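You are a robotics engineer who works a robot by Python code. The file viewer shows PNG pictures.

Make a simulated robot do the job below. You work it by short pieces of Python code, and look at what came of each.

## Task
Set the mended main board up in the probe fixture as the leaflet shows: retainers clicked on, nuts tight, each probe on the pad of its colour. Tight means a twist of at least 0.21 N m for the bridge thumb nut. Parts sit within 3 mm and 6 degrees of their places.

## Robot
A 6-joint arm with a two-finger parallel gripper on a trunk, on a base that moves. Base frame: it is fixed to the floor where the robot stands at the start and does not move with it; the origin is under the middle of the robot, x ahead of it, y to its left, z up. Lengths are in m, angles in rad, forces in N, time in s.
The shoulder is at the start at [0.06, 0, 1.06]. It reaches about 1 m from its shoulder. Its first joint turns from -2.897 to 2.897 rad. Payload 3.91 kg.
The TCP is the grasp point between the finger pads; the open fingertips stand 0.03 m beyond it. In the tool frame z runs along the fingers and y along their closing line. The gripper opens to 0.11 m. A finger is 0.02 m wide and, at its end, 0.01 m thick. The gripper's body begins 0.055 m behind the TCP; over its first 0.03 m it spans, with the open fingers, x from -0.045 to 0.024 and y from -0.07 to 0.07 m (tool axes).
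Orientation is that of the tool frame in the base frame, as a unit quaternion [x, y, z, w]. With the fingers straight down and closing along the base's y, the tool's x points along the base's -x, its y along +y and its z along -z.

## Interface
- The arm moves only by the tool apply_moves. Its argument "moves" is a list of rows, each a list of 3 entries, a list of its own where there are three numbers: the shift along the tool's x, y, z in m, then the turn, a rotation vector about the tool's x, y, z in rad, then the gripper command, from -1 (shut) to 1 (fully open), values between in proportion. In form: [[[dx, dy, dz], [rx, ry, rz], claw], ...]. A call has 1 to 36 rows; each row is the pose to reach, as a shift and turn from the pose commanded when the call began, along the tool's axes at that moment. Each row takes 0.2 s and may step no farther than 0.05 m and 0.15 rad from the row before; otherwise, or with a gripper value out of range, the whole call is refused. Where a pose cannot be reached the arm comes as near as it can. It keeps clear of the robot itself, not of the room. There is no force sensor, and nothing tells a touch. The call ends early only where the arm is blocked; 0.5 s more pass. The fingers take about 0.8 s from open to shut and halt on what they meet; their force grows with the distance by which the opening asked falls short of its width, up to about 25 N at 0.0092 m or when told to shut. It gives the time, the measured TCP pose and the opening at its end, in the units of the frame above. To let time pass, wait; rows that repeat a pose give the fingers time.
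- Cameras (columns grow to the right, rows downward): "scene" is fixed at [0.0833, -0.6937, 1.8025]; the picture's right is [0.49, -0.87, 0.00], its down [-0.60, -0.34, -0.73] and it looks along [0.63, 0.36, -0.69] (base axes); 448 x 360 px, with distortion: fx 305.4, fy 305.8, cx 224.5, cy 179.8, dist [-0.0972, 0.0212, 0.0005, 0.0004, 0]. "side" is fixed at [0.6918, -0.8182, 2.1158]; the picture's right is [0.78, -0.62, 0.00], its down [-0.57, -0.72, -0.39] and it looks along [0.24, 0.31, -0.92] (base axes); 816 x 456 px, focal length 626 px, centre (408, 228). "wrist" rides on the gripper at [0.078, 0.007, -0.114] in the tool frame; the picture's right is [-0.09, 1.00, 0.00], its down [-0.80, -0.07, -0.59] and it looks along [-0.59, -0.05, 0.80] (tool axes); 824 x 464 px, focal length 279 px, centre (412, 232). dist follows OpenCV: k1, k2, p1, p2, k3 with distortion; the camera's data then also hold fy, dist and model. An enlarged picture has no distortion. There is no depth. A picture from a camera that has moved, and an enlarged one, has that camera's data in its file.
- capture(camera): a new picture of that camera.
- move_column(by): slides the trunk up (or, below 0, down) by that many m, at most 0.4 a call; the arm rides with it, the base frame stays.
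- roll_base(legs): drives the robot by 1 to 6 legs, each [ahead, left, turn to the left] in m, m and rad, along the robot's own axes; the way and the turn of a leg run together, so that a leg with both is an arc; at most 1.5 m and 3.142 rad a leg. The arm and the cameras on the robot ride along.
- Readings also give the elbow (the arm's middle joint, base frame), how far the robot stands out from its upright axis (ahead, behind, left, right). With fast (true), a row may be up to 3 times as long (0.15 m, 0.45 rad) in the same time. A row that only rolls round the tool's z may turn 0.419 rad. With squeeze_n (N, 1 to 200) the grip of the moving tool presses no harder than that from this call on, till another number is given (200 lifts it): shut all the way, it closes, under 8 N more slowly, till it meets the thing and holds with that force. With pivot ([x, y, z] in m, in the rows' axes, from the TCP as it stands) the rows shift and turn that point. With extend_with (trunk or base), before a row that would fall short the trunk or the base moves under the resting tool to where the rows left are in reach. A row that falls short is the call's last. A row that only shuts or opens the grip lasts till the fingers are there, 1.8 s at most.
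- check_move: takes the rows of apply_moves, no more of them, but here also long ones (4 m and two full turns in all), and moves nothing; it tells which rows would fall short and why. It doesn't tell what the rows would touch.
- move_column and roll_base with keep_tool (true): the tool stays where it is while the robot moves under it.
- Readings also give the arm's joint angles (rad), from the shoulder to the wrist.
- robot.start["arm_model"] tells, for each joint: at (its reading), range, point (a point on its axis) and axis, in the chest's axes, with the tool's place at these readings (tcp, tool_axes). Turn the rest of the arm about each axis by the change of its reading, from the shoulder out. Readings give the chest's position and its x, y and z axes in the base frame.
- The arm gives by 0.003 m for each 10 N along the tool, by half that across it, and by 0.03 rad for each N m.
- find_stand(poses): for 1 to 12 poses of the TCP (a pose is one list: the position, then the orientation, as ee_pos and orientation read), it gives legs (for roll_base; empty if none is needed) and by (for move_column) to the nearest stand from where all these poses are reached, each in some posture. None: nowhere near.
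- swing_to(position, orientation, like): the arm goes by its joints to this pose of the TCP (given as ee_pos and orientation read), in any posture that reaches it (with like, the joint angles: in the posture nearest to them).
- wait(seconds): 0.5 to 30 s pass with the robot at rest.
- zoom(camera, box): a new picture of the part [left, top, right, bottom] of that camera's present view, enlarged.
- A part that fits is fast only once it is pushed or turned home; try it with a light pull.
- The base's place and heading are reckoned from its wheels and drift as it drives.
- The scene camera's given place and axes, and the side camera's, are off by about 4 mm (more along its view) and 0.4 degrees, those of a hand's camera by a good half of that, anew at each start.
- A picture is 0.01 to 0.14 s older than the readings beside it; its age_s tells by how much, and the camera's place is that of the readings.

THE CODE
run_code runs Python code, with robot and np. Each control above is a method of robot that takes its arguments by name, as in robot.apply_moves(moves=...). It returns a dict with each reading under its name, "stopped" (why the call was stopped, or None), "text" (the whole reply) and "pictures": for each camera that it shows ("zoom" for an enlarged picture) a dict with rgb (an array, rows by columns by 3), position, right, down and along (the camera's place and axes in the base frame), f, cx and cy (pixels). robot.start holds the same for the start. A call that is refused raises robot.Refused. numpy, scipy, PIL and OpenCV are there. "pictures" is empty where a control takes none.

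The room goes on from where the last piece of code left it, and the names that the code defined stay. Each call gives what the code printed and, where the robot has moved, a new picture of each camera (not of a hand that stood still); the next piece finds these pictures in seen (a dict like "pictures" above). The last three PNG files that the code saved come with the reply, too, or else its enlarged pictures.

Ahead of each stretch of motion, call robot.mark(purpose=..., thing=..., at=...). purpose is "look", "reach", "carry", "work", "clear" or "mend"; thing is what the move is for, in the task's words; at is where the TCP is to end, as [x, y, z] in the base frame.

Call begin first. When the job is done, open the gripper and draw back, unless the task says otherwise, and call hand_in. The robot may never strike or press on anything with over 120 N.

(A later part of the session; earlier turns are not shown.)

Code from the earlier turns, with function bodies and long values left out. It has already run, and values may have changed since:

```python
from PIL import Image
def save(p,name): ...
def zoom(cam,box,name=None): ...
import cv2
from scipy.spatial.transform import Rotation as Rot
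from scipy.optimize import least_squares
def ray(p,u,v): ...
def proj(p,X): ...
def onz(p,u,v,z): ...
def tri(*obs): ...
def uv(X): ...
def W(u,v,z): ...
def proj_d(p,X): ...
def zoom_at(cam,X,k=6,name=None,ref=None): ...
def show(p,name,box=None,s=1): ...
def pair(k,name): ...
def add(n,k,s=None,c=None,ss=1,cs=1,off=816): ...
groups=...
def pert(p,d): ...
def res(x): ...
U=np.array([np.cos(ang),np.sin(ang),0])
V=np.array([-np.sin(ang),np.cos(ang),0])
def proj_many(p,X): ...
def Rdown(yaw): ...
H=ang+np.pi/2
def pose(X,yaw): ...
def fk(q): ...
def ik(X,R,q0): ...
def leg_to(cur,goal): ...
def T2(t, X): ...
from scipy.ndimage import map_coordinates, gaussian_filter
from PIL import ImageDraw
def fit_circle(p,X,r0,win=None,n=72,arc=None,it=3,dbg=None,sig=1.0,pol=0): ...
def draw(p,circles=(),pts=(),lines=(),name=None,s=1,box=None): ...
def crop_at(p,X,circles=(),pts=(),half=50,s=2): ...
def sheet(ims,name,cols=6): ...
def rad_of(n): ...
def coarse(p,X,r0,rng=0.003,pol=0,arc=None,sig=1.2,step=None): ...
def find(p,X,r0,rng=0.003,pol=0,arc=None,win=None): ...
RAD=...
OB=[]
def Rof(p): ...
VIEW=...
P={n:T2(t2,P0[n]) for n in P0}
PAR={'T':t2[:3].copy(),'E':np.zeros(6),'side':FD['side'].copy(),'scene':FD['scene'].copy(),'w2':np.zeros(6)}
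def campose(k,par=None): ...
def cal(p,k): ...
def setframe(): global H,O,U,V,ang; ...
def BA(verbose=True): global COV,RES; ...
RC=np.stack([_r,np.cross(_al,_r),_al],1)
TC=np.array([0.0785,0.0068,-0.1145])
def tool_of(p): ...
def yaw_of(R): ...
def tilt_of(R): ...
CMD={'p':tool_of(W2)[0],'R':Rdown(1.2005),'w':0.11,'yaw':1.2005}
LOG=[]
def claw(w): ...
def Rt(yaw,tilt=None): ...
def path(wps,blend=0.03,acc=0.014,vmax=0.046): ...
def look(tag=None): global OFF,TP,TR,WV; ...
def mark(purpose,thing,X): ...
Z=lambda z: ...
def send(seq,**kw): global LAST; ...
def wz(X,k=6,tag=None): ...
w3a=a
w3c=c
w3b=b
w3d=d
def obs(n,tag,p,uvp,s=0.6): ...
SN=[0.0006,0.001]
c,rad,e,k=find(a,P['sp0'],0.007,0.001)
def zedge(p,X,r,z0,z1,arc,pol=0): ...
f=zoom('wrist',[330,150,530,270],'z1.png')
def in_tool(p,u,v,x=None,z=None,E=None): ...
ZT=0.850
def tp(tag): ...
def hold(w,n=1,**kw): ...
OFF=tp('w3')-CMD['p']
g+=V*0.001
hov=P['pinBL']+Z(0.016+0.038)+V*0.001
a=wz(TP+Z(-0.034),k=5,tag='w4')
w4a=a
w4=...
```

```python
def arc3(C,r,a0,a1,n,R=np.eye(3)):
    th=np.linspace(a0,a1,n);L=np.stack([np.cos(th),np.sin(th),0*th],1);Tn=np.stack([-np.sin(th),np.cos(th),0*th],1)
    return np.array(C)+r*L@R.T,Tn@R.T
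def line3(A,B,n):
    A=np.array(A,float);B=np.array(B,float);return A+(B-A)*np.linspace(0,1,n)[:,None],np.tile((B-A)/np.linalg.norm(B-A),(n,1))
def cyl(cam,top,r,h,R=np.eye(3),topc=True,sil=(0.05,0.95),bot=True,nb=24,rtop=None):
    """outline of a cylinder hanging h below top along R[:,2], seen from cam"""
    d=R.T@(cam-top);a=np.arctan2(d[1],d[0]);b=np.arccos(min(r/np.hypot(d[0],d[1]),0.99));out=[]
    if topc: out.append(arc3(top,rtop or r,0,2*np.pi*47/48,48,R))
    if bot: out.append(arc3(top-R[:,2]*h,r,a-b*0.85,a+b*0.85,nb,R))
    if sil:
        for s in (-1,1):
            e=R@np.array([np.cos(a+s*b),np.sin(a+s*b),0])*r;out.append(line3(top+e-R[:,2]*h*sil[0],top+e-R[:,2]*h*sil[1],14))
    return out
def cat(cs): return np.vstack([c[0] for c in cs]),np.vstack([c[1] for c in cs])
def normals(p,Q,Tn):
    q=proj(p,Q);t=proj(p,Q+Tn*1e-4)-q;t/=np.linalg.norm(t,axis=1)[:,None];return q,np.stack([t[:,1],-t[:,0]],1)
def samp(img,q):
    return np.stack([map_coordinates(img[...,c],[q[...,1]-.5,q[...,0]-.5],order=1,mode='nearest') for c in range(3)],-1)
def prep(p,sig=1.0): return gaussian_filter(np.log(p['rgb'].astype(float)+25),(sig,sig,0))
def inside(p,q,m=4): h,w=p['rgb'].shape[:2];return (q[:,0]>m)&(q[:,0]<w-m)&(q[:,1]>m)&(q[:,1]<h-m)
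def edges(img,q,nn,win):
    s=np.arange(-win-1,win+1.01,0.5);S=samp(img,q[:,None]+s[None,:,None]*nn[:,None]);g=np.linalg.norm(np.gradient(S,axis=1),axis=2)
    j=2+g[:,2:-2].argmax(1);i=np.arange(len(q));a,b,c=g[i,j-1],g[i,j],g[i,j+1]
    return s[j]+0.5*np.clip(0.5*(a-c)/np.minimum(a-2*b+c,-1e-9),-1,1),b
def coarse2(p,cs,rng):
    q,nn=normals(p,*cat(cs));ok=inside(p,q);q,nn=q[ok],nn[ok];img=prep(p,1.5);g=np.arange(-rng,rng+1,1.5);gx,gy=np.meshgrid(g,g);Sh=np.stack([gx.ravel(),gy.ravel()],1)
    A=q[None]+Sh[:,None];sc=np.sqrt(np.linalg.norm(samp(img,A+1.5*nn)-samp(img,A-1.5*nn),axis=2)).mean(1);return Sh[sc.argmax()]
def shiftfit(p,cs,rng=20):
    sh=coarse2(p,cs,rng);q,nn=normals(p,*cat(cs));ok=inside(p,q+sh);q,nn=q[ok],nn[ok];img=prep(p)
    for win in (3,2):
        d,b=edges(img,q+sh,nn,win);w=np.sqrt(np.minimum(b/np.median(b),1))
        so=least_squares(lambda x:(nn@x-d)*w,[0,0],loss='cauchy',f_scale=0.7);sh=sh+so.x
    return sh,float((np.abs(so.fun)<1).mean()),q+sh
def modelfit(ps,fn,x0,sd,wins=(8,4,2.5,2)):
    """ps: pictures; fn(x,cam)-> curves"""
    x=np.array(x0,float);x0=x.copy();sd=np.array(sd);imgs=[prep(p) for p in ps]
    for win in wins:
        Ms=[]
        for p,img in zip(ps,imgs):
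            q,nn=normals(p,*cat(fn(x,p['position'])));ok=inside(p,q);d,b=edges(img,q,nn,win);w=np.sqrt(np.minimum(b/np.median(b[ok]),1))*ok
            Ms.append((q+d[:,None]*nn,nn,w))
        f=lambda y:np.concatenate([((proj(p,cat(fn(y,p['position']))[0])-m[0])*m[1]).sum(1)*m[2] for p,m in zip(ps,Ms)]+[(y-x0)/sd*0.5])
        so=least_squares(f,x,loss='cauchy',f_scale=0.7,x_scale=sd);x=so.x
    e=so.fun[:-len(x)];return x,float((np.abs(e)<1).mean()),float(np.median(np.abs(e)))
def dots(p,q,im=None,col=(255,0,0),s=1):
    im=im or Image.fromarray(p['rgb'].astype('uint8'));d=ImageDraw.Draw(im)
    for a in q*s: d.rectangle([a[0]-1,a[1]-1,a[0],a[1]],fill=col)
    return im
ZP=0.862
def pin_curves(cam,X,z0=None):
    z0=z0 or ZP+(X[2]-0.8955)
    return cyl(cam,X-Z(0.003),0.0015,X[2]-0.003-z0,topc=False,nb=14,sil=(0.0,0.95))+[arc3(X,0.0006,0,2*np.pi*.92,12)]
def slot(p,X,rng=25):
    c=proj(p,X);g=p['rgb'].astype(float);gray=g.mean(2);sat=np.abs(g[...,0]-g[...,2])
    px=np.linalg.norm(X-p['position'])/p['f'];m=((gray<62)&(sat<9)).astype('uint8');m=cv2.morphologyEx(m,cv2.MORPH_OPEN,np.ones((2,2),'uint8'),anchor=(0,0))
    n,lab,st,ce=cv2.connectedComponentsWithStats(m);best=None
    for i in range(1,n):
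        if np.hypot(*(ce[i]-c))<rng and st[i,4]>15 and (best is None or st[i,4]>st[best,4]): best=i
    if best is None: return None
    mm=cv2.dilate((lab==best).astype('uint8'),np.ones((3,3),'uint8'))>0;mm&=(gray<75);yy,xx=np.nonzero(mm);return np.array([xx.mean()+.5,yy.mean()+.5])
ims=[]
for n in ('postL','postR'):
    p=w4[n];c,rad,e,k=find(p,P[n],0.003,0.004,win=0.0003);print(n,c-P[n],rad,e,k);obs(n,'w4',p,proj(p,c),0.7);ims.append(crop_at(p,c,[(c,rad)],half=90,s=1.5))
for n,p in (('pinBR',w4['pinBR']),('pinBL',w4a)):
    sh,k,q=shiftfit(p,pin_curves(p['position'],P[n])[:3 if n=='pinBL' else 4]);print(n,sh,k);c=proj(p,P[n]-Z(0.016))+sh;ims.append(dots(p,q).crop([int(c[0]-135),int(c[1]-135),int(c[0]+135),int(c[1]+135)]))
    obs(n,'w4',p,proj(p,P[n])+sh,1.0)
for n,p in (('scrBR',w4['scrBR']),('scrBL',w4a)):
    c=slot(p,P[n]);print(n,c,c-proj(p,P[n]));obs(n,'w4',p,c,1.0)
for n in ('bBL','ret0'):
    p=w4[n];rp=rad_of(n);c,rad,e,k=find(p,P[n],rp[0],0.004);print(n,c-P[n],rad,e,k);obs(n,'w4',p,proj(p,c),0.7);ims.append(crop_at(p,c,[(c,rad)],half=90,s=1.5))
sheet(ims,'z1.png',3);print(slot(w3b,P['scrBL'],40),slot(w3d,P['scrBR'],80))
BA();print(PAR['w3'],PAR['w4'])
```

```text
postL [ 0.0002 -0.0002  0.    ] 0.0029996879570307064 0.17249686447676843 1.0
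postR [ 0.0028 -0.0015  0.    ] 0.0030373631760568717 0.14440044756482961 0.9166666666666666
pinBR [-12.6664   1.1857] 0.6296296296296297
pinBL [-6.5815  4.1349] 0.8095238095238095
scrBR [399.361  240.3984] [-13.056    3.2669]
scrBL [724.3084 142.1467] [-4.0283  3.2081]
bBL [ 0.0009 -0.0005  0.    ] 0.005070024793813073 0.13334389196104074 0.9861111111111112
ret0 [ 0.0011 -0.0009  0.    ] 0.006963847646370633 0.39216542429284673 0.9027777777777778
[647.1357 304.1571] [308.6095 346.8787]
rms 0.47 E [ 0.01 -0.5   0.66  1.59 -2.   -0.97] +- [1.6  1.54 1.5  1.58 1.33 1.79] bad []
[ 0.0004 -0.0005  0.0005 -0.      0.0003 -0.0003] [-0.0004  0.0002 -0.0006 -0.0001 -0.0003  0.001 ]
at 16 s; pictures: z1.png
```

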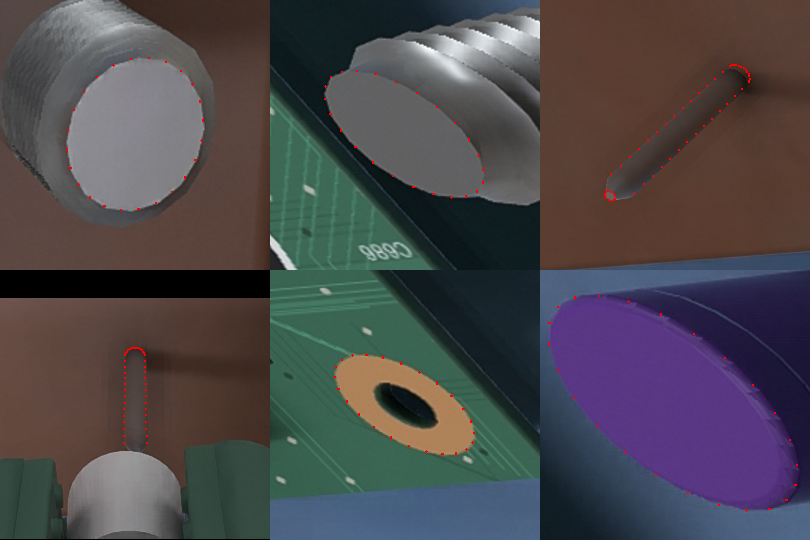

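```python
def held_cyl(p,top0,r,h,rin=None,tilt_sd=0.02,bot=True,sil=(0.65,0.95),name='z1.png',rtop=None,rng=25):
    def fn(x,cam):
        R=Rot.from_rotvec([x[3],x[4],0]).as_matrix();cs=cyl(cam,x[:3],r,h,R,sil=sil,bot=bot,rtop=rtop)
        if rin: cs.append(arc3(x[:3],rin,0,2*np.pi*.95,20,R))
        return cs
    x0=np.r_[top0,0,0];sh=coarse2(p,fn(x0,p['position']),rng);q=proj(p,top0)+sh;x0[:3]=onz(p,*q,top0[2])
    x,k,e=modelfit([p],fn,x0,[.003,.003,.003,tilt_sd,tilt_sd])
    if name: dots(p,proj(p,cat(fn(x,p['position']))[0])).save(name)
    R=Rot.from_rotvec([x[3],x[4],0]).as_matrix();b=x[:3]-R[:,2]*h
    print('held top',uv(x[:3]),'bottom',uv(b),'lean uv mrad',(np.array([R[:,2]@U,R[:,2]@V])*1000).round(1),'fit',round(k,2),round(e,2))
    return x[:3],b
p=cal(w4a,'w4')
top,bot=held_cyl(p,tp('w4')+Z(-0.018),0.00697,0.020,rin=0.00196)
print(uv(P['pinBL']),uv(tp('w4')),uv(P['postL']),uv(P['sp0']),uv(P['scrBL']))
print('tool lean',np.array([-TR[:,2]@U,-TR[:,2]@V])*1000)
print((tp('w4')-CMD['p'])*1000,(VIEW['w3'][2]+PAR['w3'][:3]-LOG[0][0])*1000)
```

```text
held top [-0.0693  0.0584  0.9321] bottom [-0.0687  0.0584  0.9121] lean uv mrad [-29.1  -0.2] fit 0.86 0.2
[-0.0699  0.0592  0.896 ] [-0.0691  0.06    0.9513] [-0.1    -0.      0.9397] [-0.1141  0.1229  0.8704] [-0.1148  0.075   0.8659]
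tool lean [-8.091  -0.7302]
[ 1.0325 -0.7524 -0.3972] [ 0.2188 -0.2298 -1.7554]
at 16 s; pictures: z1.png
```

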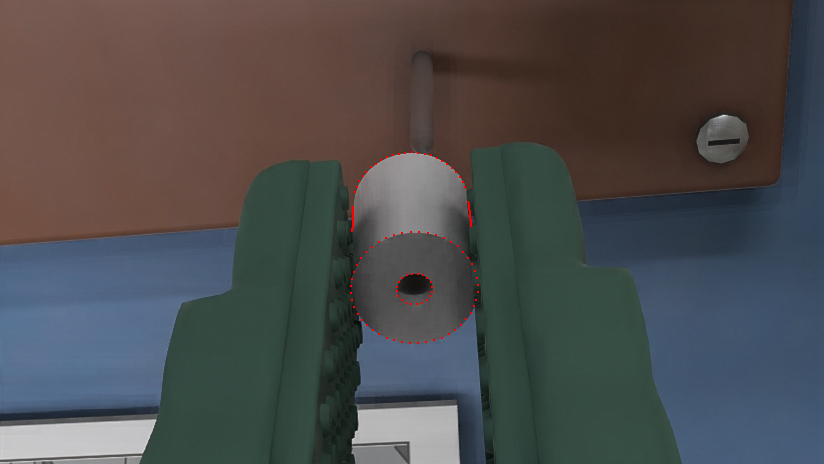

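```python
def gripmask(w,held=None):
    m=np.zeros((464,824),'uint8');p=dict(position=TC,right=RC[:,0],down=RC[:,1],along=RC[:,2],f=279.,cx=412.,cy=232.)
    def box(x0,x1,y0,y1,z0,z1):
        q=proj(p,np.array([[x,y,z] for x in (x0,x1) for y in (y0,y1) for z in (z0,z1)]));cv2.fillConvexPoly(m,cv2.convexHull(q.astype('int32')),1)
    for s in (-1,1):
        box(-.01,.013,s*w/2,s*(w/2+.012),-0.04,0.031);box(-.01,.013,s*w/2,s*(w/2+.02),-0.055,0.008)
    cv2.fillPoly(m,[np.array([[207,270],[630,246],[660,310],[770,464],[80,464],[168,330]])],1)
    if held: box(*held)
    return m
LM={'scrBL','scrBR','scrFL','scrFR','postL','postR','pinBL','pinBR','pinFL','pinFR','nut0','nut1','ret0','ret1','ret2','ret3','sl0','sl1','sp1','sp2','sp3','brL','brR','bBL','bBR','bFL','bFR'}|{a+c for a in('h_','d_') for c in 'black red yellow orange blue white'.split()}
RAD['post']=(0.003,0);RAD['ret']=(0.0069,0)
def measure(n,p,rng):
    px=np.linalg.norm(P[n]-p['position'])/p['f']
    if n.startswith('scr'):
        c=slot(p,P[n],rng/px);return (c,1.0,1.0) if c is not None else None
    if n.startswith('pin'):
        sh,k,q=shiftfit(p,pin_curves(p['position'],P[n]),rng=int(rng/px));return (proj(p,P[n])+sh,1.3,k) if k>0.55 else None
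    r0,pol=rad_of(n);c,rad,e,k=find(p,P[n],r0,rng,pol)
    return (proj(p,c),1.0 if n.startswith(('ret','nut')) else 0.6,k) if k>0.7 and abs(rad-r0)<0.0002+0.02*r0 else None
def pnp(tag):
    ob=[o for o in OB if o[1]==tag]
    def f(d):
        par=dict(PAR);par[tag]=d;pos,R=campose(tag,par);r=[]
        for n,_,p,u,v,s in ob:
            Y=R.T@(P[n]-pos);sg=np.hypot(s,0.00008*p['f']/Y[2]);r+=[(p['cx']+p['f']*Y[0]/Y[2]-u)/sg,(p['cy']+p['f']*Y[1]/Y[2]-v)/sg]
        return np.r_[r,d[:3]/SN[0],d[3:]/SN[1]]
    so=least_squares(f,PAR[tag],x_scale=1e-4);so=least_squares(f,so.x,loss='cauchy',f_scale=2,x_scale=1e-4);PAR[tag]=so.x
    return {o[0]:e for o,e in zip(ob,so.fun[:-6].reshape(-1,2))},np.sqrt(np.diag(np.linalg.inv(so.jac.T@so.jac)))
def locate(tag,held=None,skip=(),maxn=9,name='z2.png',extra=()):
    global OB
    m=gripmask(LAST['gripper_width'],held);pv=cal(WV,tag);cand=[]
    for n in (LM|set(extra))-set(skip):
        X=P[n];r0=(rad_of(n) or (0.002,))[0] if not n.startswith('scr') else 0.003
        Q=arc3(X,r0+0.001,0,6.28,9)[0]
        if n.startswith('pin'): Q=np.vstack([Q,X-Z(0.033),X-Z(0.016)])
        if ((Q-pv['position'])@pv['along']).min()<0.03: continue
        q=proj(pv,Q)
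        if not inside(pv,q,3).all() or m[q[:,1].astype(int),q[:,0].astype(int)].any(): continue
        cand.append((np.linalg.norm(X-TP)*(0.6 if n.startswith(('post','b','h_','d_')) else 1),n))
    ims=[];pics={}
    for _,n in sorted(cand)[:maxn]:
        pics[n]=wz(P[n]-Z(0.016 if n.startswith('pin') else 0),k=6)
    for rng in (0.0028,0.0008):
        OB=[o for o in OB if o[1]!=tag];ims=[]
        for n,p0 in pics.items():
            p=cal(p0,tag);g=measure(n,p,rng)
            if g is not None:
                obs(n,tag,p,g[0],g[1]);c=g[0];im=Image.fromarray(p['rgb'].astype('uint8'));d=ImageDraw.Draw(im);d.line([c[0]-5,c[1],c[0]+4,c[1]],fill=(255,0,0));d.line([c[0],c[1]-5,c[0],c[1]+4],fill=(255,0,0));im=im.crop([int(c[0]-70),int(c[1]-70),int(c[0]+70),int(c[1]+70)]);ImageDraw.Draw(im).text((2,2),n);ims.append(im)
        e,sd=pnp(tag)
    bad=[n for n in e if np.abs(e[n]).max()>4];OB=[o for o in OB if not(o[1]==tag and o[0] in bad)]
    if bad: e,sd=pnp(tag)
    if name and ims: sheet(ims,name,9)
    print('located',tag,{n:round(float(np.abs(v).max()),1) for n,v in e.items()},'dropped',bad,'tcp',uv(tp(tag)),'+-',(sd[:3]*1000).round(2),'cal-cmd',((tp(tag)-CMD['p'])*1000).round(2))
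    return pics
d=P['pinBL']-(0.7*bot+0.3*top);d[2]=P['pinBL'][2]+0.002-bot[2];print(d*1000)
send(path([(CMD['p']+d,H,0,0.01)]));look('w5');locate('w5',held=(-.008,.008,-.008,.008,.018,.04))
p=wz(TP+Z(-0.034),k=6,tag='w5');top,bot=held_cyl(p,tp('w5')+Z(-0.019),0.00697,0.020);print(uv(P['pinBL']))
```

```text
[ -0.711    1.0558 -14.0956]
t 16.6 tcp uvz [-0.07    0.0605  0.9376] meas-cmd mm [ 1.11 -0.96  0.09] rot mrad [ 3.7 -2.5 -1.5] ee-cam [-0.87 -0.82 -0.45] grip 0.0132 q [-0.529, 1.031, 0.0, 0.916, -0.003, 1.19, 0.524] chest z 1.0605
located w5 {'postL': 0.1, 'scrBL': 0.4, 'pinBR': 0.8, 'bBL': 0.6, 'scrBR': 0.6} dropped [] tcp [-0.0705  0.0605  0.9378] +- [0.07 0.08 0.22] cal-cmd [ 0.62 -0.85  0.2 ]
held top [-0.0708  0.059   0.9185] bottom [-0.0704  0.0591  0.8985] lean uv mrad [-22.3  -3.4] fit 0.85 0.18
[-0.0699  0.0592  0.896 ]
at 17 s; pictures: scene, wrist, side, z2.png, z1.png
```

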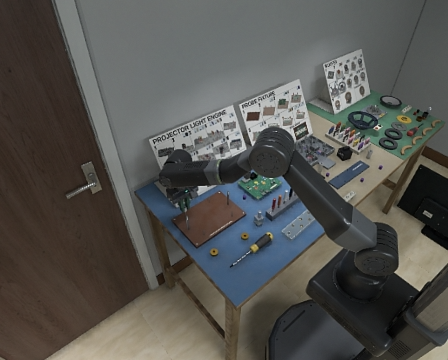

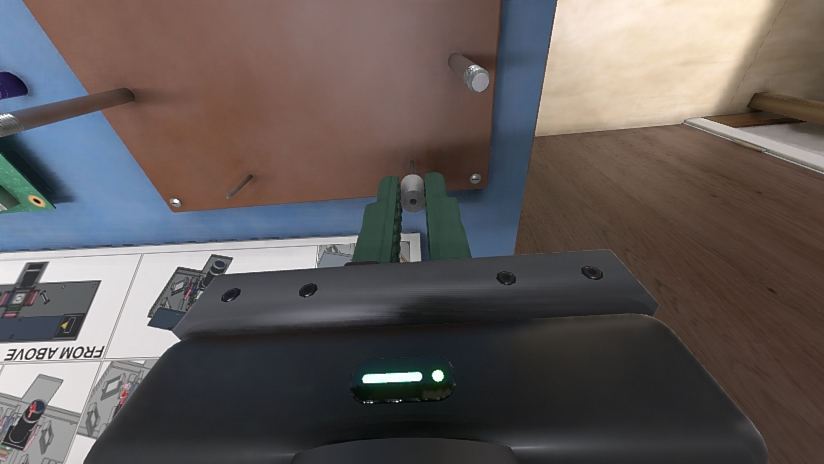

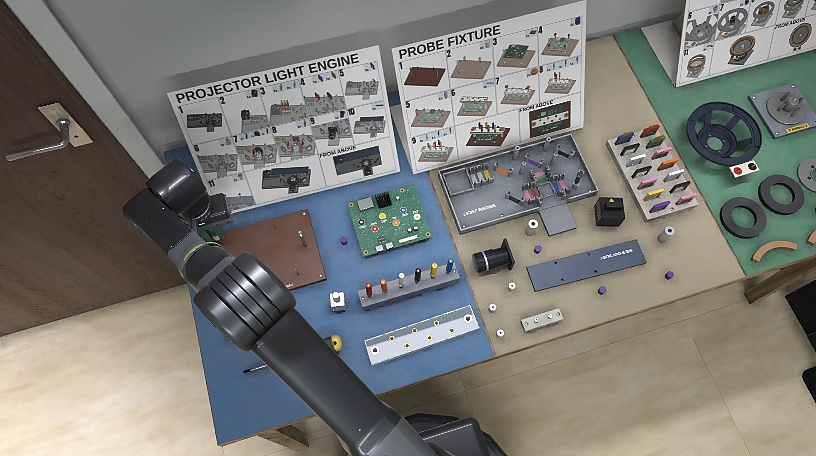

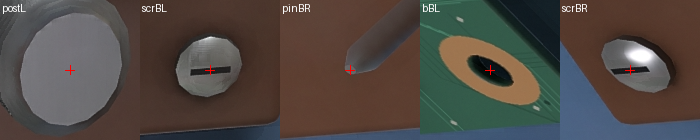

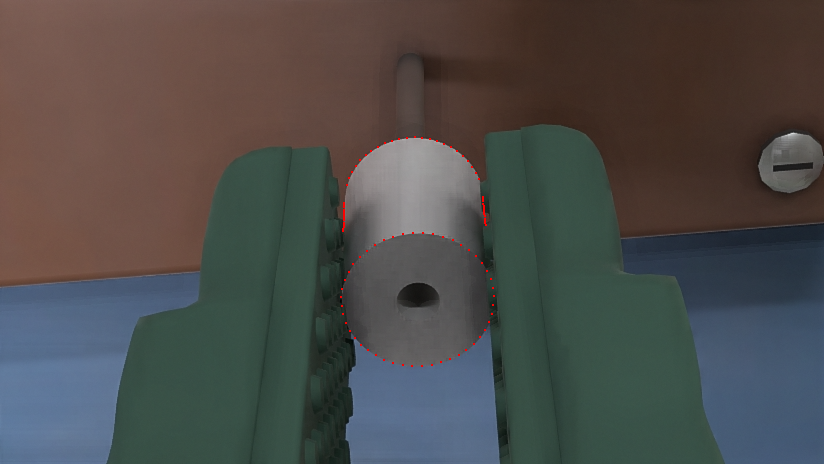

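```python
print(PAR['w5'])
def state():
    p=robot.capture(camera='wrist')['pictures']['wrist'];t,R=tool_of(p);t=(t+np.array(LAST['ee_pos']))/2
    print('  lag mm',((t-CMD['p'])*1000).round(1),'grip',LAST['gripper_width']);return t-CMD['p']
d=P['pinBL']-(0.7*bot+0.3*top);d[2]=0
z_end=CMD['p'][2]+(ZP+0.0008-bot[2]);c0=CMD['p']+d
send(path([(c0+Z(-0.001),H,0,0.004),(c0+Z(-0.012),H,0,0.005)]));lag=state()
assert lag[2]<0.002
send(path([(np.r_[c0[:2],z_end],H,0,0.01)]));look('w6');locate('w6',held=(-.008,.008,-.008,.008,.018,.04),skip=['pinBL'])
p=wz(TP+Z(-0.034),k=6,tag='w6');top,bot=held_cyl(p,tp('w6')+Z(-0.019),0.00697,0.020);print(uv(P['pinBL']))
```

```text
[-0.0005  0.0001  0.0001 -0.0008 -0.0013 -0.0006]
  lag mm [ 0.8 -0.8  0. ] grip 0.0132
t 18.4 tcp uvz [-0.0701  0.0599  0.9021] meas-cmd mm [ 0.25 -1.37  0.23] rot mrad [ 1.  -3.7 -2. ] ee-cam [1.86 0.81 2.2 ] grip 0.0132 q [-0.527, 1.077, 0.0, 0.932, -0.003, 1.129, 0.522] chest z 1.0606
located w6 {'postL': 0.3, 'scrBL': 1.0, 'scrBR': 0.1} dropped [] tcp [-0.0698  0.0608  0.9029] +- [0.07 0.09 0.19] cal-cmd [ 0.87 -0.64  1.  ]
held top [-0.0701  0.0592  0.8839] bottom [-0.0698  0.0592  0.8639] lean uv mrad [-14.9   1.5] fit 0.9 0.16
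[-0.0699  0.0592  0.896 ]
at 18 s; pictures: scene, wrist, side, z2.png, z1.png
```

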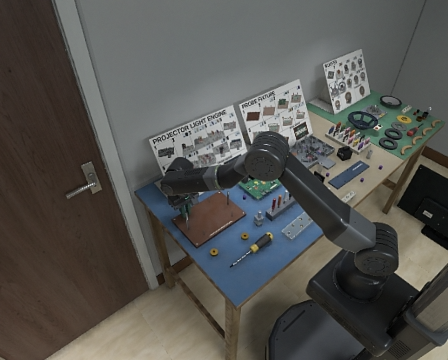

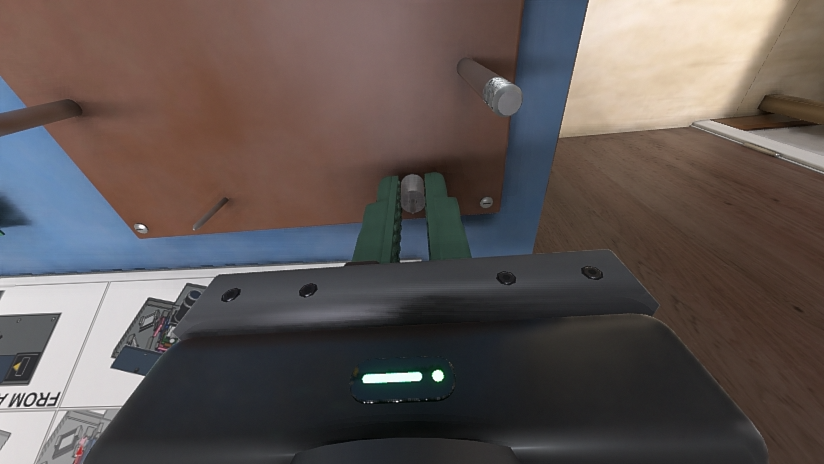

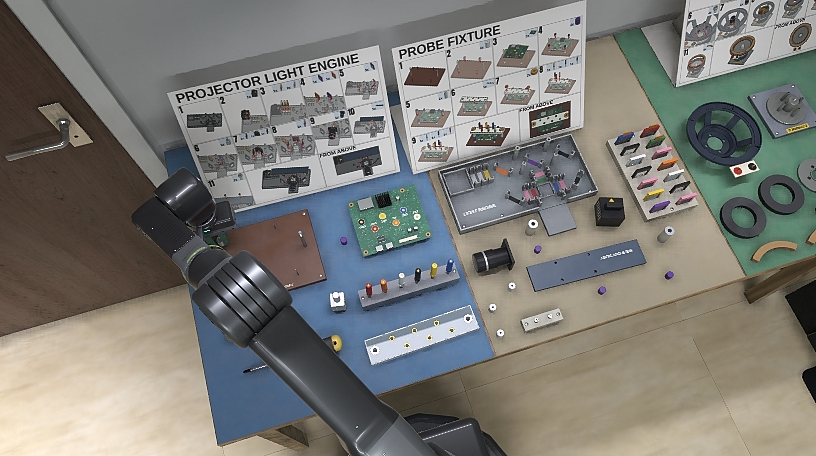

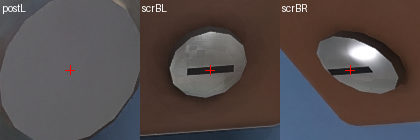

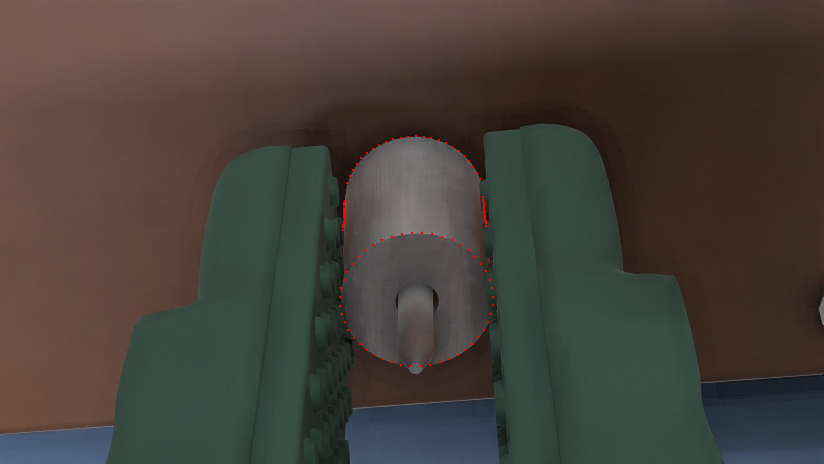

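```python
p=cal(w3b,'w3');X=P['pinBL'];dd=p['position']-X;a=np.arctan2(dd[1],dd[0])
print('pin foot',zedge(p,X,0.0015,0.858,0.868,(a-0.9,a+0.9)))
obs('pinBL','w6',wz(TP+Z(-0.034),k=6,tag='w6'),(415.7,368.5),1.0)
LM-={'pinBL'}
OFF=tp('w6')-CMD['p']-Z(0.0008)
mark('clear','spacer',CMD['p']+Z(0.05))
hold(0.028)
hov=P['sp1']+Z(0.06);Y=H-0.6
mark('reach','spacer',P['sp1']+Z(0.018))
c=CMD['p']
send(path([(np.r_[c[:2],1.015],H,0.03),(np.r_[hov[:2],1.015],Y,0.032),(hov-OFF,Y,0.032)],blend=0.05));look('w7');pics=locate('w7')
```

```text
pin foot 0.8637999999999993
t 24.5 tcp uvz [ 0.4891 -0.219   0.9292] meas-cmd mm [-0.52 -0.82 -1.02] rot mrad [-4.8 -1.4 -6.5] ee-cam [ 1.04 -1.2   2.29] grip 0.0319 q [0.559, 0.649, 0.0, 1.74, -0.005, 0.754, 0.042] chest z 1.0595
located w7 {'sp1': 0.5, 'sp2': 0.1, 'bFR': 0.1, 'd_white': 0.1, 'd_orange': 0.5, 'd_blue': 0.3, 'bBR': 0.8, 'ret2': 0.5, 'ret3': 0.6} dropped [] tcp [ 0.4906 -0.2192  0.9306] +- [0.09 0.07 0.13] cal-cmd [ 0.77 -1.56  0.38]
at 24 s; pictures: scene, wrist, side, z2.png
```

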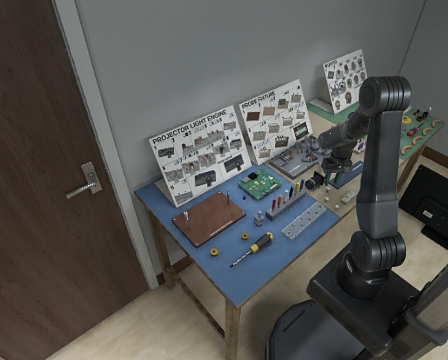

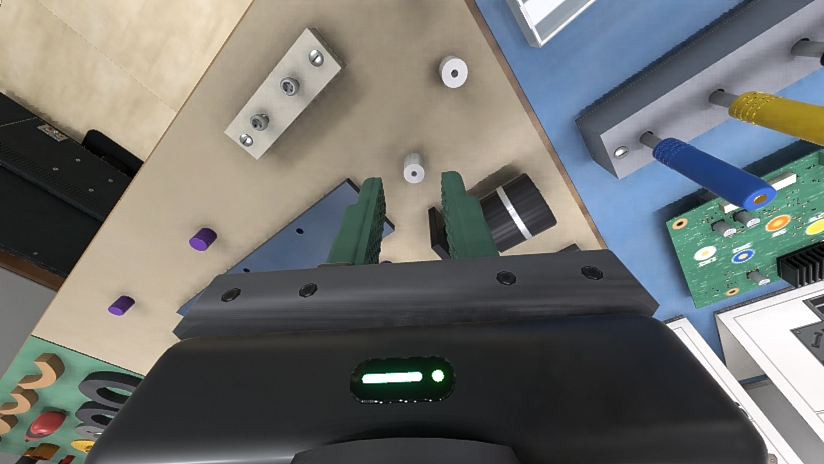

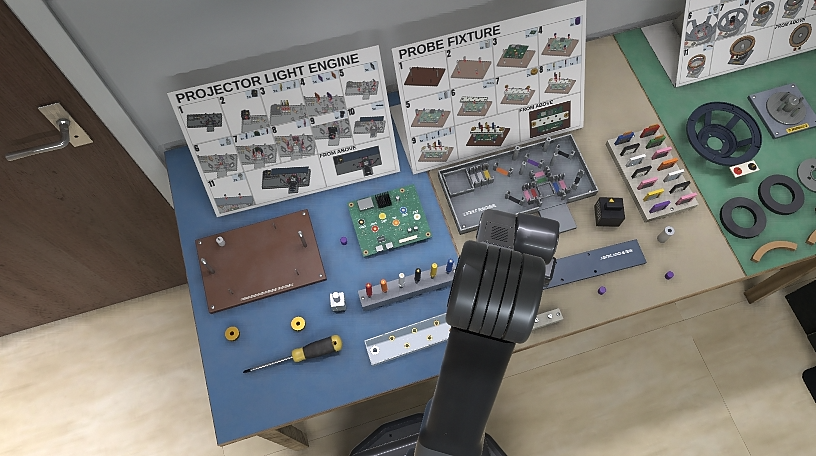

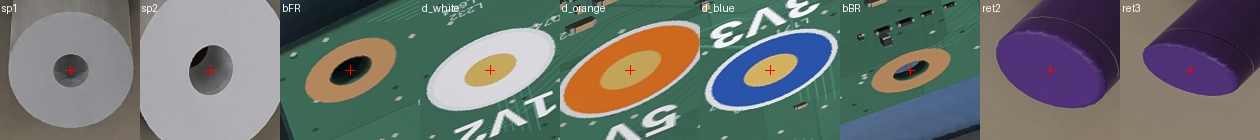

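```python
ZP=0.864
def pin_curves(cam,X,z0=None):
    z0=z0 or X[2]-0.0322
    return cyl(cam,X-Z(0.003),0.0015,X[2]-0.003-z0,topc=False,nb=14,sil=(0.0,0.95))+[arc3(X,0.0006,0,2*np.pi*.92,12)]
OB=[o for o in OB if not(o[0].startswith('pin') and o[1] in('w4','w5'))]
pb=wz(P['p_blue']-Z(0.03),k=3.5,tag='w7');save(pb,'z3.png');w7pb=pb
BA();print(uv(P['pinBR']),uv(P['sp1']))
def fwd(yaw): return np.array([np.cos(yaw),np.sin(yaw),0])
def pick(n,tag,ztcp,yaw,wopen,wexp,sq=None,back=0.0):
    off=tp(tag)-CMD['p'];g=np.r_[P[n][:2],ztcp]+fwd(yaw)*back
    send(path([(g-off,yaw,wopen,0.02)]));hold(0.0,**({'squeeze_n':sq} if sq else {}));print('grip',LAST['gripper_width'])
    LM.discard(n)
    assert wexp-0.0036<LAST['gripper_width']<wexp+0.001
OFFP=np.array([0.0008,-0.0008,0.0002])
def carry(dest,yaw,zc=1.015):
    c=CMD['p'];send(path([(np.r_[c[:2],zc],CMD['yaw'],CMD['w']),(np.r_[dest[:2],zc],yaw,CMD['w']),(dest,yaw,CMD['w'],0.03)],blend=0.05))
HS=(-.008,.008,-.008,.008,.018,.04)
pick('sp1','w7',0.888,Y,0.03,0.014)
mark('carry','spacer',np.r_[P['pinBR'][:2],0.902])
carry(P['pinBR']+Z(0.005+0.038)-OFFP,H,1.025);look('w8');locate('w8',held=HS,skip=['pinBR'])
p=wz(TP+Z(-0.034),k=6,tag='w8');top,bot=held_cyl(p,tp('w8')+Z(-0.018),0.00697,0.020);print(uv(P['pinBR']))
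```

```text
rms 0.46 E [-0.44  0.66  1.5   2.82 -0.48  0.31] +- [1.26 1.21 1.41 1.16 1.03 1.24] bad []
[0.0479 0.0591 0.8953] [ 0.49   -0.2183  0.8697]
grip 0.0123
t 31.1 tcp uvz [0.0475 0.0611 0.9379] meas-cmd mm [ 1.13  1.22 -0.18] rot mrad [ 0.4 -2.  -0.3] ee-cam [-0.17 -1.16 -1.09] grip 0.0123 q [-0.361, 0.956, 0.0, 1.077, 0.0, 1.108, 0.353] chest z 1.0584
located w8 {'postR': 0.1, 'scrBR': 0.9, 'bBL': 1.1, 'd_black': 0.3, 'd_red': 0.3, 'd_yellow': 0.3, 'ret0': 0.8, 'scrBL': 0.6, 'bBR': 0.3} dropped [] tcp [0.047  0.0604 0.9365] +- [0.08 0.06 0.09] cal-cmd [ 0.41  0.81 -1.55]
held top [0.0471 0.0598 0.9176] bottom [0.047  0.0598 0.8976] lean uv mrad [2.1 0.1] fit 0.86 0.28
[0.0479 0.0591 0.8953]
at 31 s; pictures: scene, wrist, side, z3.png, z2.png, z1.png
```

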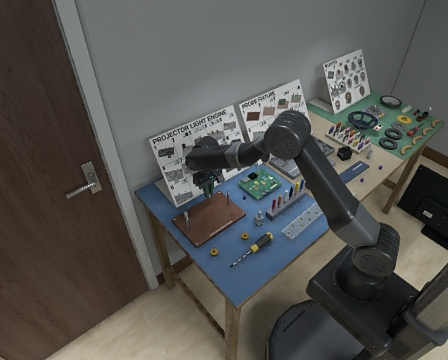

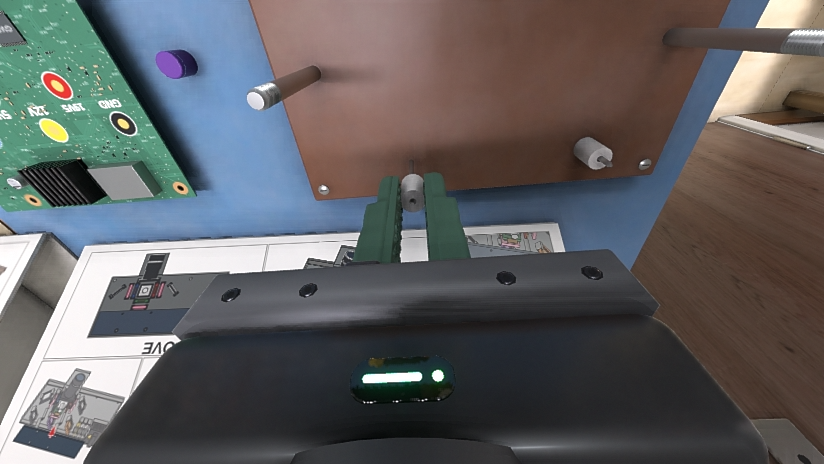

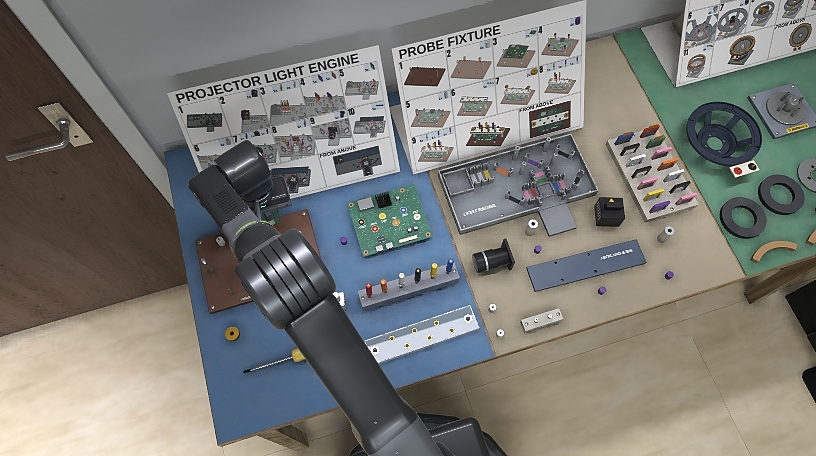

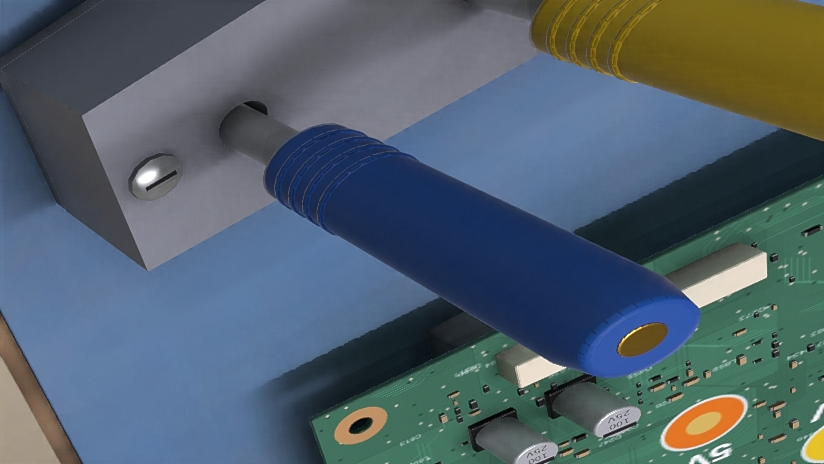

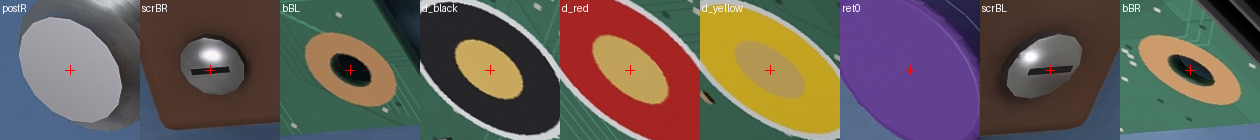

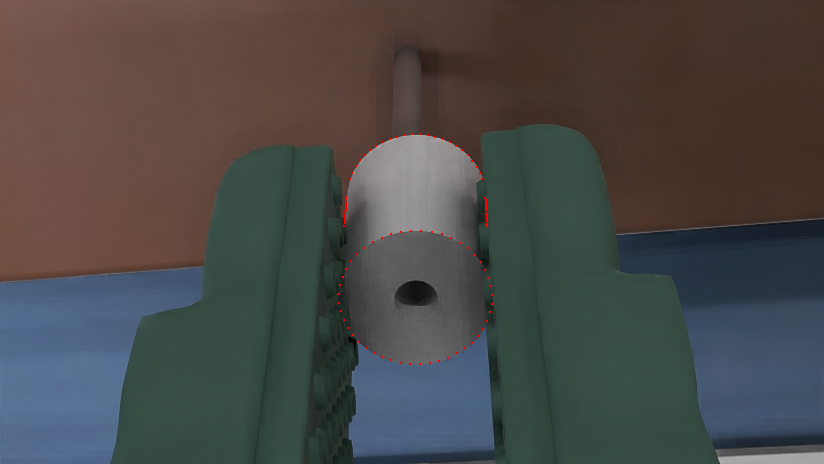

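```python
def slide(pin,top,bot,drop,gap=0.0006,probe=0.010):
    d=P[pin]-(0.7*bot+0.3*top);d[2]=0;c0=CMD['p']+d;y=CMD['yaw'];w=CMD['w']
    z_end=CMD['p'][2]+(P[pin][2]-drop+gap-bot[2]);above=bot[2]-P[pin][2];l0=tp(list(VIEW)[-1])-CMD['p']
    send([(c0-Z(max(above-0.002,0)),CMD['R'],w,y)]+[(c0-Z(above+s),CMD['R'],w,y) for s in np.linspace(0.001,probe,3)]);lag=state()
    assert lag[2]-l0[2]<0.003,'caught'
    send(path([(np.r_[c0[:2],z_end],y,w,0.012)]))
slide('pinBR',top,bot,0.0322)
look('w9');locate('w9',held=HS,skip=['pinBR'],maxn=6)
p=wz(TP+Z(-0.034),k=6,tag='w9');w9p=p;top,bot=held_cyl(p,tp('w9')+Z(-0.019),0.00697,0.020);print(uv(P['pinBR']),proj(p,P['pinBR']))
```

```text
lag mm [0.3 0.9 0. ] grip 0.0123
t 33.1 tcp uvz [0.0481 0.0591 0.9039] meas-cmd mm [ 0.39  0.17 -0.19] rot mrad [0.7 0.  0. ] ee-cam [0.17 0.4  0.25] grip 0.0123 q [-0.36, 0.998, 0.0, 1.1, 0.0, 1.042, 0.351] chest z 1.0584
located w9 {'postR': 0.6, 'scrBR': 1.2, 'bBL': 0.4, 'd_black': 0.9, 'ret0': 0.9, 'scrBL': 0.1} dropped [] tcp [0.0481 0.0592 0.9039] +- [0.09 0.05 0.08] cal-cmd [ 0.44  0.32 -0.2 ]
held top [0.0481 0.0585 0.8853] bottom [0.0481 0.0585 0.8653] lean uv mrad [ 3.8 -0.8] fit 0.88 0.2
[0.0479 0.0591 0.8953] [419.9077 363.7538]
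at 33 s; pictures: scene, wrist, side, z2.png, z1.png
```

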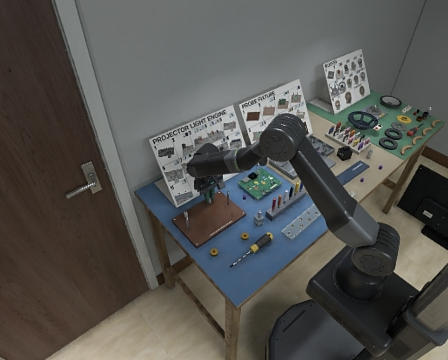

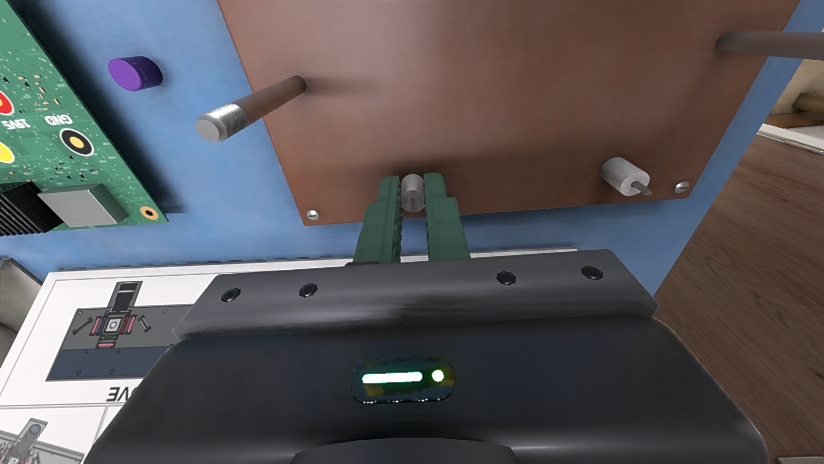

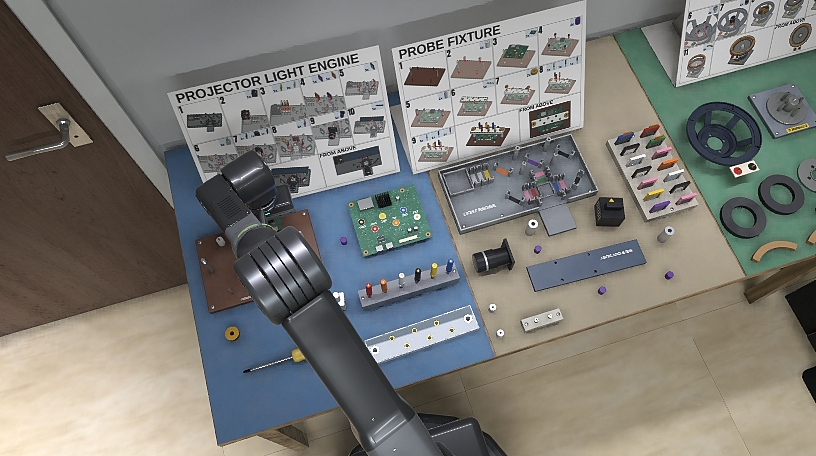

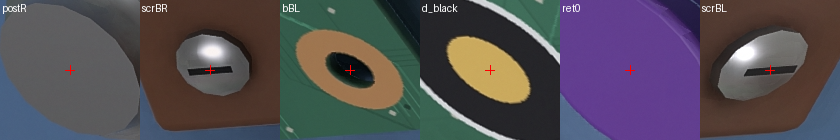

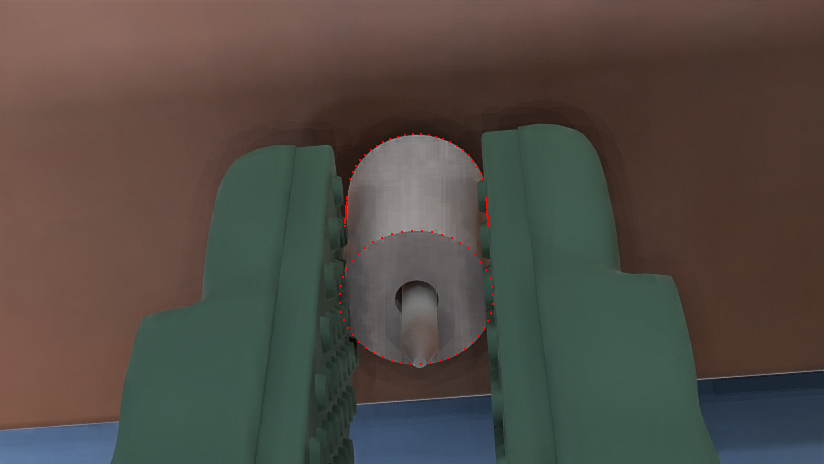

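```python
obs('pinBR','w9',w9p,(419.6,363.3),1.0);LM.discard('pinBR')
def leave_and_reach(thing_done,thing,n,yaw,wopen,hov,grasp,zc=1.015,wrel=0.028):
    mark('clear',thing_done,CMD['p']+Z(0.05));hold(wrel)
    mark('reach',thing,grasp);c=CMD['p']
    send(path([(np.r_[c[:2],zc],CMD['yaw'],wrel),(np.r_[hov[:2],zc],yaw,wopen),(hov-OFFP,yaw,wopen)],blend=0.05))
OFFP=np.array([0.0006,-0.0003,-0.0003])
Y=H-0.35
leave_and_reach('spacer','spacer','sp2',Y,0.03,P['sp2']+Z(0.06),P['sp2']+Z(0.018))
look('w10');locate('w10');save(WV,'z3.png')
assert np.abs(tp('w10')-P['sp2'])[:2].max()<0.003
pick('sp2','w10',0.888,Y,0.03,0.014)
mark('carry','spacer',np.r_[P['pinFL'][:2],0.902])
carry(P['pinFL']+Z(0.005+0.038)-OFFP,H,1.025);look('w11');locate('w11',held=HS,skip=['pinFL'])
p=wz(TP+Z(-0.034),k=6,tag='w11');top,bot=held_cyl(p,tp('w11')+Z(-0.018),0.00697,0.020);print(uv(P['pinFL']))
sh,k,q=shiftfit(p,[cat(cyl(p['position'],P['pinFL']-Z(0.012),0.0015,0.0202,topc=False,nb=14,sil=(0.1,0.95)))]);print('pin shift px',sh,k)
```

```text
t 38.6 tcp uvz [ 0.4369 -0.2479  0.9305] meas-cmd mm [2.42 0.84 0.53] rot mrad [-3.7  3.1  1.8] ee-cam [-0.61 -1.83 -1.52] grip 0.0296 q [0.483, 0.569, 0.0, 1.904, -0.002, 0.672, -0.14] chest z 1.0593
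located w10 {'brR': 1.4, 'sp2': 0.4, 'h_white': 0.7, 'h_blue': 0.3, 'sp3': 0.3, 'h_yellow': 0.2, 'bFL': 0.5, 'd_red': 0.0, 'd_black': 0.2} dropped [] tcp [ 0.436  -0.2494  0.9296] +- [0.08 0.06 0.16] cal-cmd [ 0.99 -0.3  -0.39]
grip 0.0132
t 45.7 tcp uvz [-0.0698 -0.0599  0.9384] meas-cmd mm [ 0.58 -1.57 -0.12] rot mrad [ 3.9 -1.6 -3.7] ee-cam [0.22 1.26 0.97] grip 0.0132 q [-0.634, 0.829, 0.0, 1.337, -0.002, 0.972, 0.632] chest z 1.0603
located w11 {'scrFL': 0.4, 'postR': 0.1, 'pinFR': 0.8, 'bFL': 0.4, 'd_black': 0.6, 'bBL': 0.3, 'scrFR': 3.9, 'd_red': 0.1, 'd_yellow': 0.2} dropped [] tcp [-0.0705 -0.0593  0.9379] +- [0.12 0.1  0.14] cal-cmd [ 0.17 -0.71 -0.66]
held top [-0.0706 -0.0577  0.9187] bottom [-0.0705 -0.0576  0.8987] lean uv mrad [-3.5 -2.6] fit 0.82 0.19
[-0.0703 -0.0587  0.8953]
pin shift px [-2.2425 -3.2109] 0.9761904761904762
at 46 s; pictures: scene, wrist, side, z3.png, z2.png, z1.png
```

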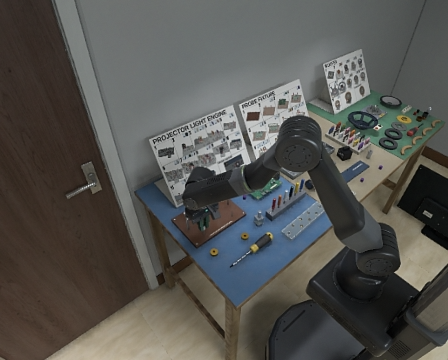

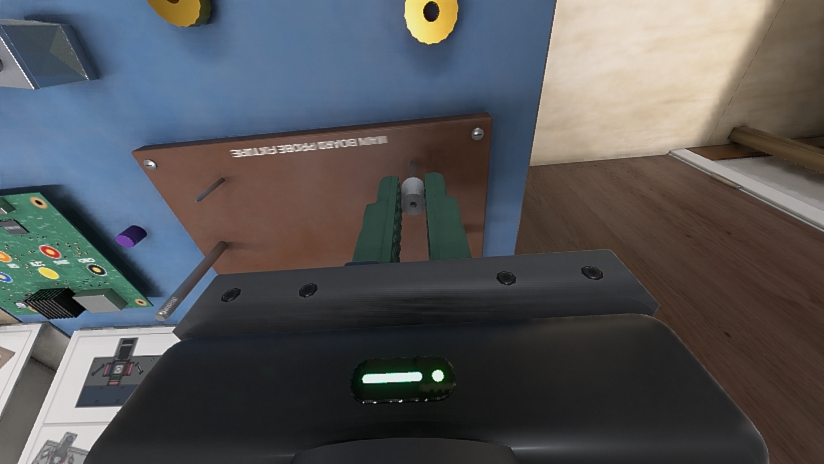

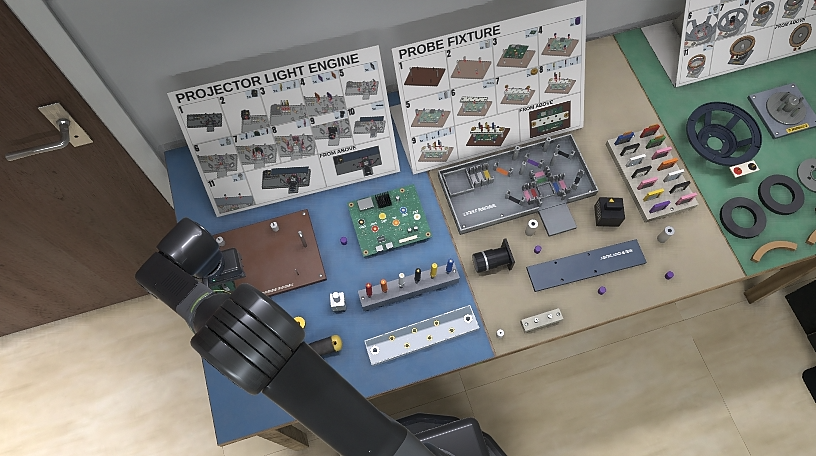

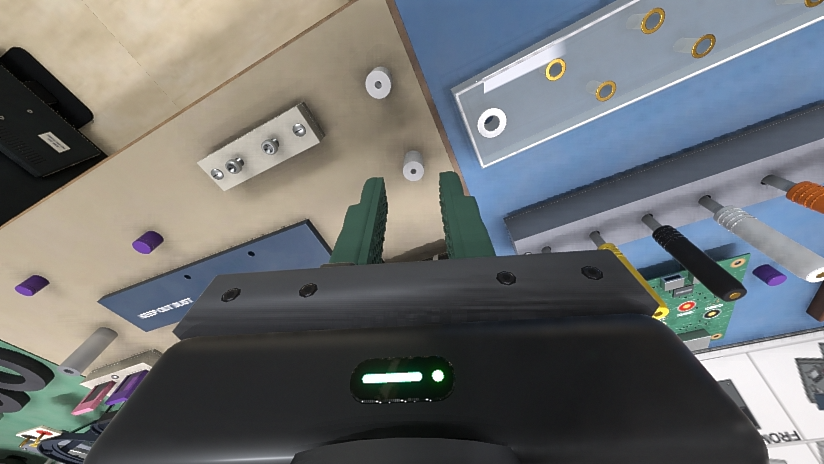

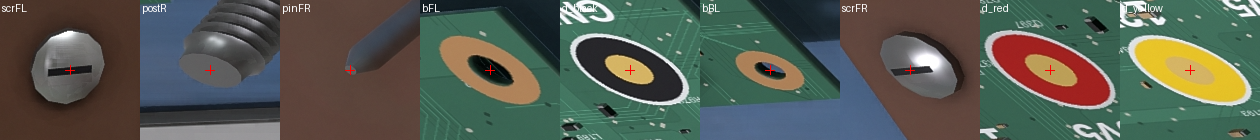

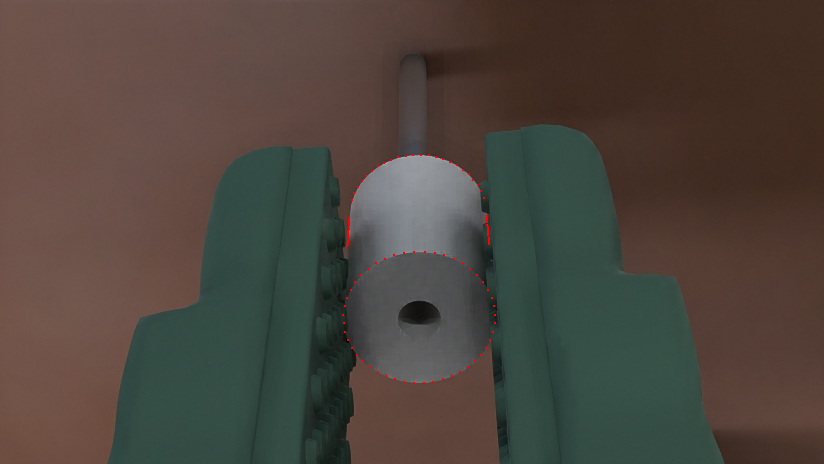

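```python
obs('pinFL','w11',p,proj(p,P['pinFL'])+sh,1.0);BA()
p=cal(p,'w11');top,bot=held_cyl(p,tp('w11')+Z(-0.018),0.00697,0.020,name=None);print([uv(P[n]) for n in groups['pin']])
slide('pinFL',top,bot,0.0322,gap=0.0)
look('w12');locate('w12',held=HS,skip=['pinFL'],maxn=6,name=None)
p=wz(TP+Z(-0.034),k=6,tag='w12');w12p=p;top,bot=held_cyl(p,tp('w12')+Z(-0.019),0.00697,0.020);print(uv(P['pinFL']),proj(p,P['pinFL']))
```

```text
rms 0.44 E [ 0.25  0.68  1.49  2.47 -0.1  -1.2 ] +- [1.18 1.18 1.38 0.85 0.82 1.02] bad []
held top [-0.0706 -0.0578  0.9191] bottom [-0.0705 -0.0577  0.8991] lean uv mrad [-3.7 -2.7] fit 0.81 0.19
[array([-0.0699,  0.0589,  0.8956]), array([0.0479, 0.059 , 0.8957]), array([-0.0701, -0.0592,  0.8957]), array([ 0.0699, -0.059 ,  0.8957])]
  lag mm [ 1.  -0.7 -0.1] grip 0.0132
t 47.6 tcp uvz [-0.0684 -0.0607  0.9034] meas-cmd mm [ 1.43 -1.12  0.53] rot mrad [-4.3  1.7 -5.1] ee-cam [-0.8  -0.36 -0.74] grip 0.0132 q [-0.63, 0.885, 0.0, 1.351, 0.003, 0.908, 0.625] chest z 1.0603
located w12 {'scrFL': 0.2, 'postR': 0.5, 'pinFR': 0.2, 'd_black': 0.5, 'scrFR': 0.4, 'bBL': 0.6} dropped [] tcp [-0.0692 -0.0606  0.9032] +- [0.1  0.09 0.12] cal-cmd [ 0.76 -0.71  0.33]
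held top [-0.0699 -0.059   0.884 ] bottom [-0.0698 -0.0591  0.864 ] lean uv mrad [-4.4  5.9] fit 0.94 0.15
[-0.0701 -0.0592  0.8957] [421.4381 383.5418]
at 48 s; pictures: scene, wrist, side, z1.png
```

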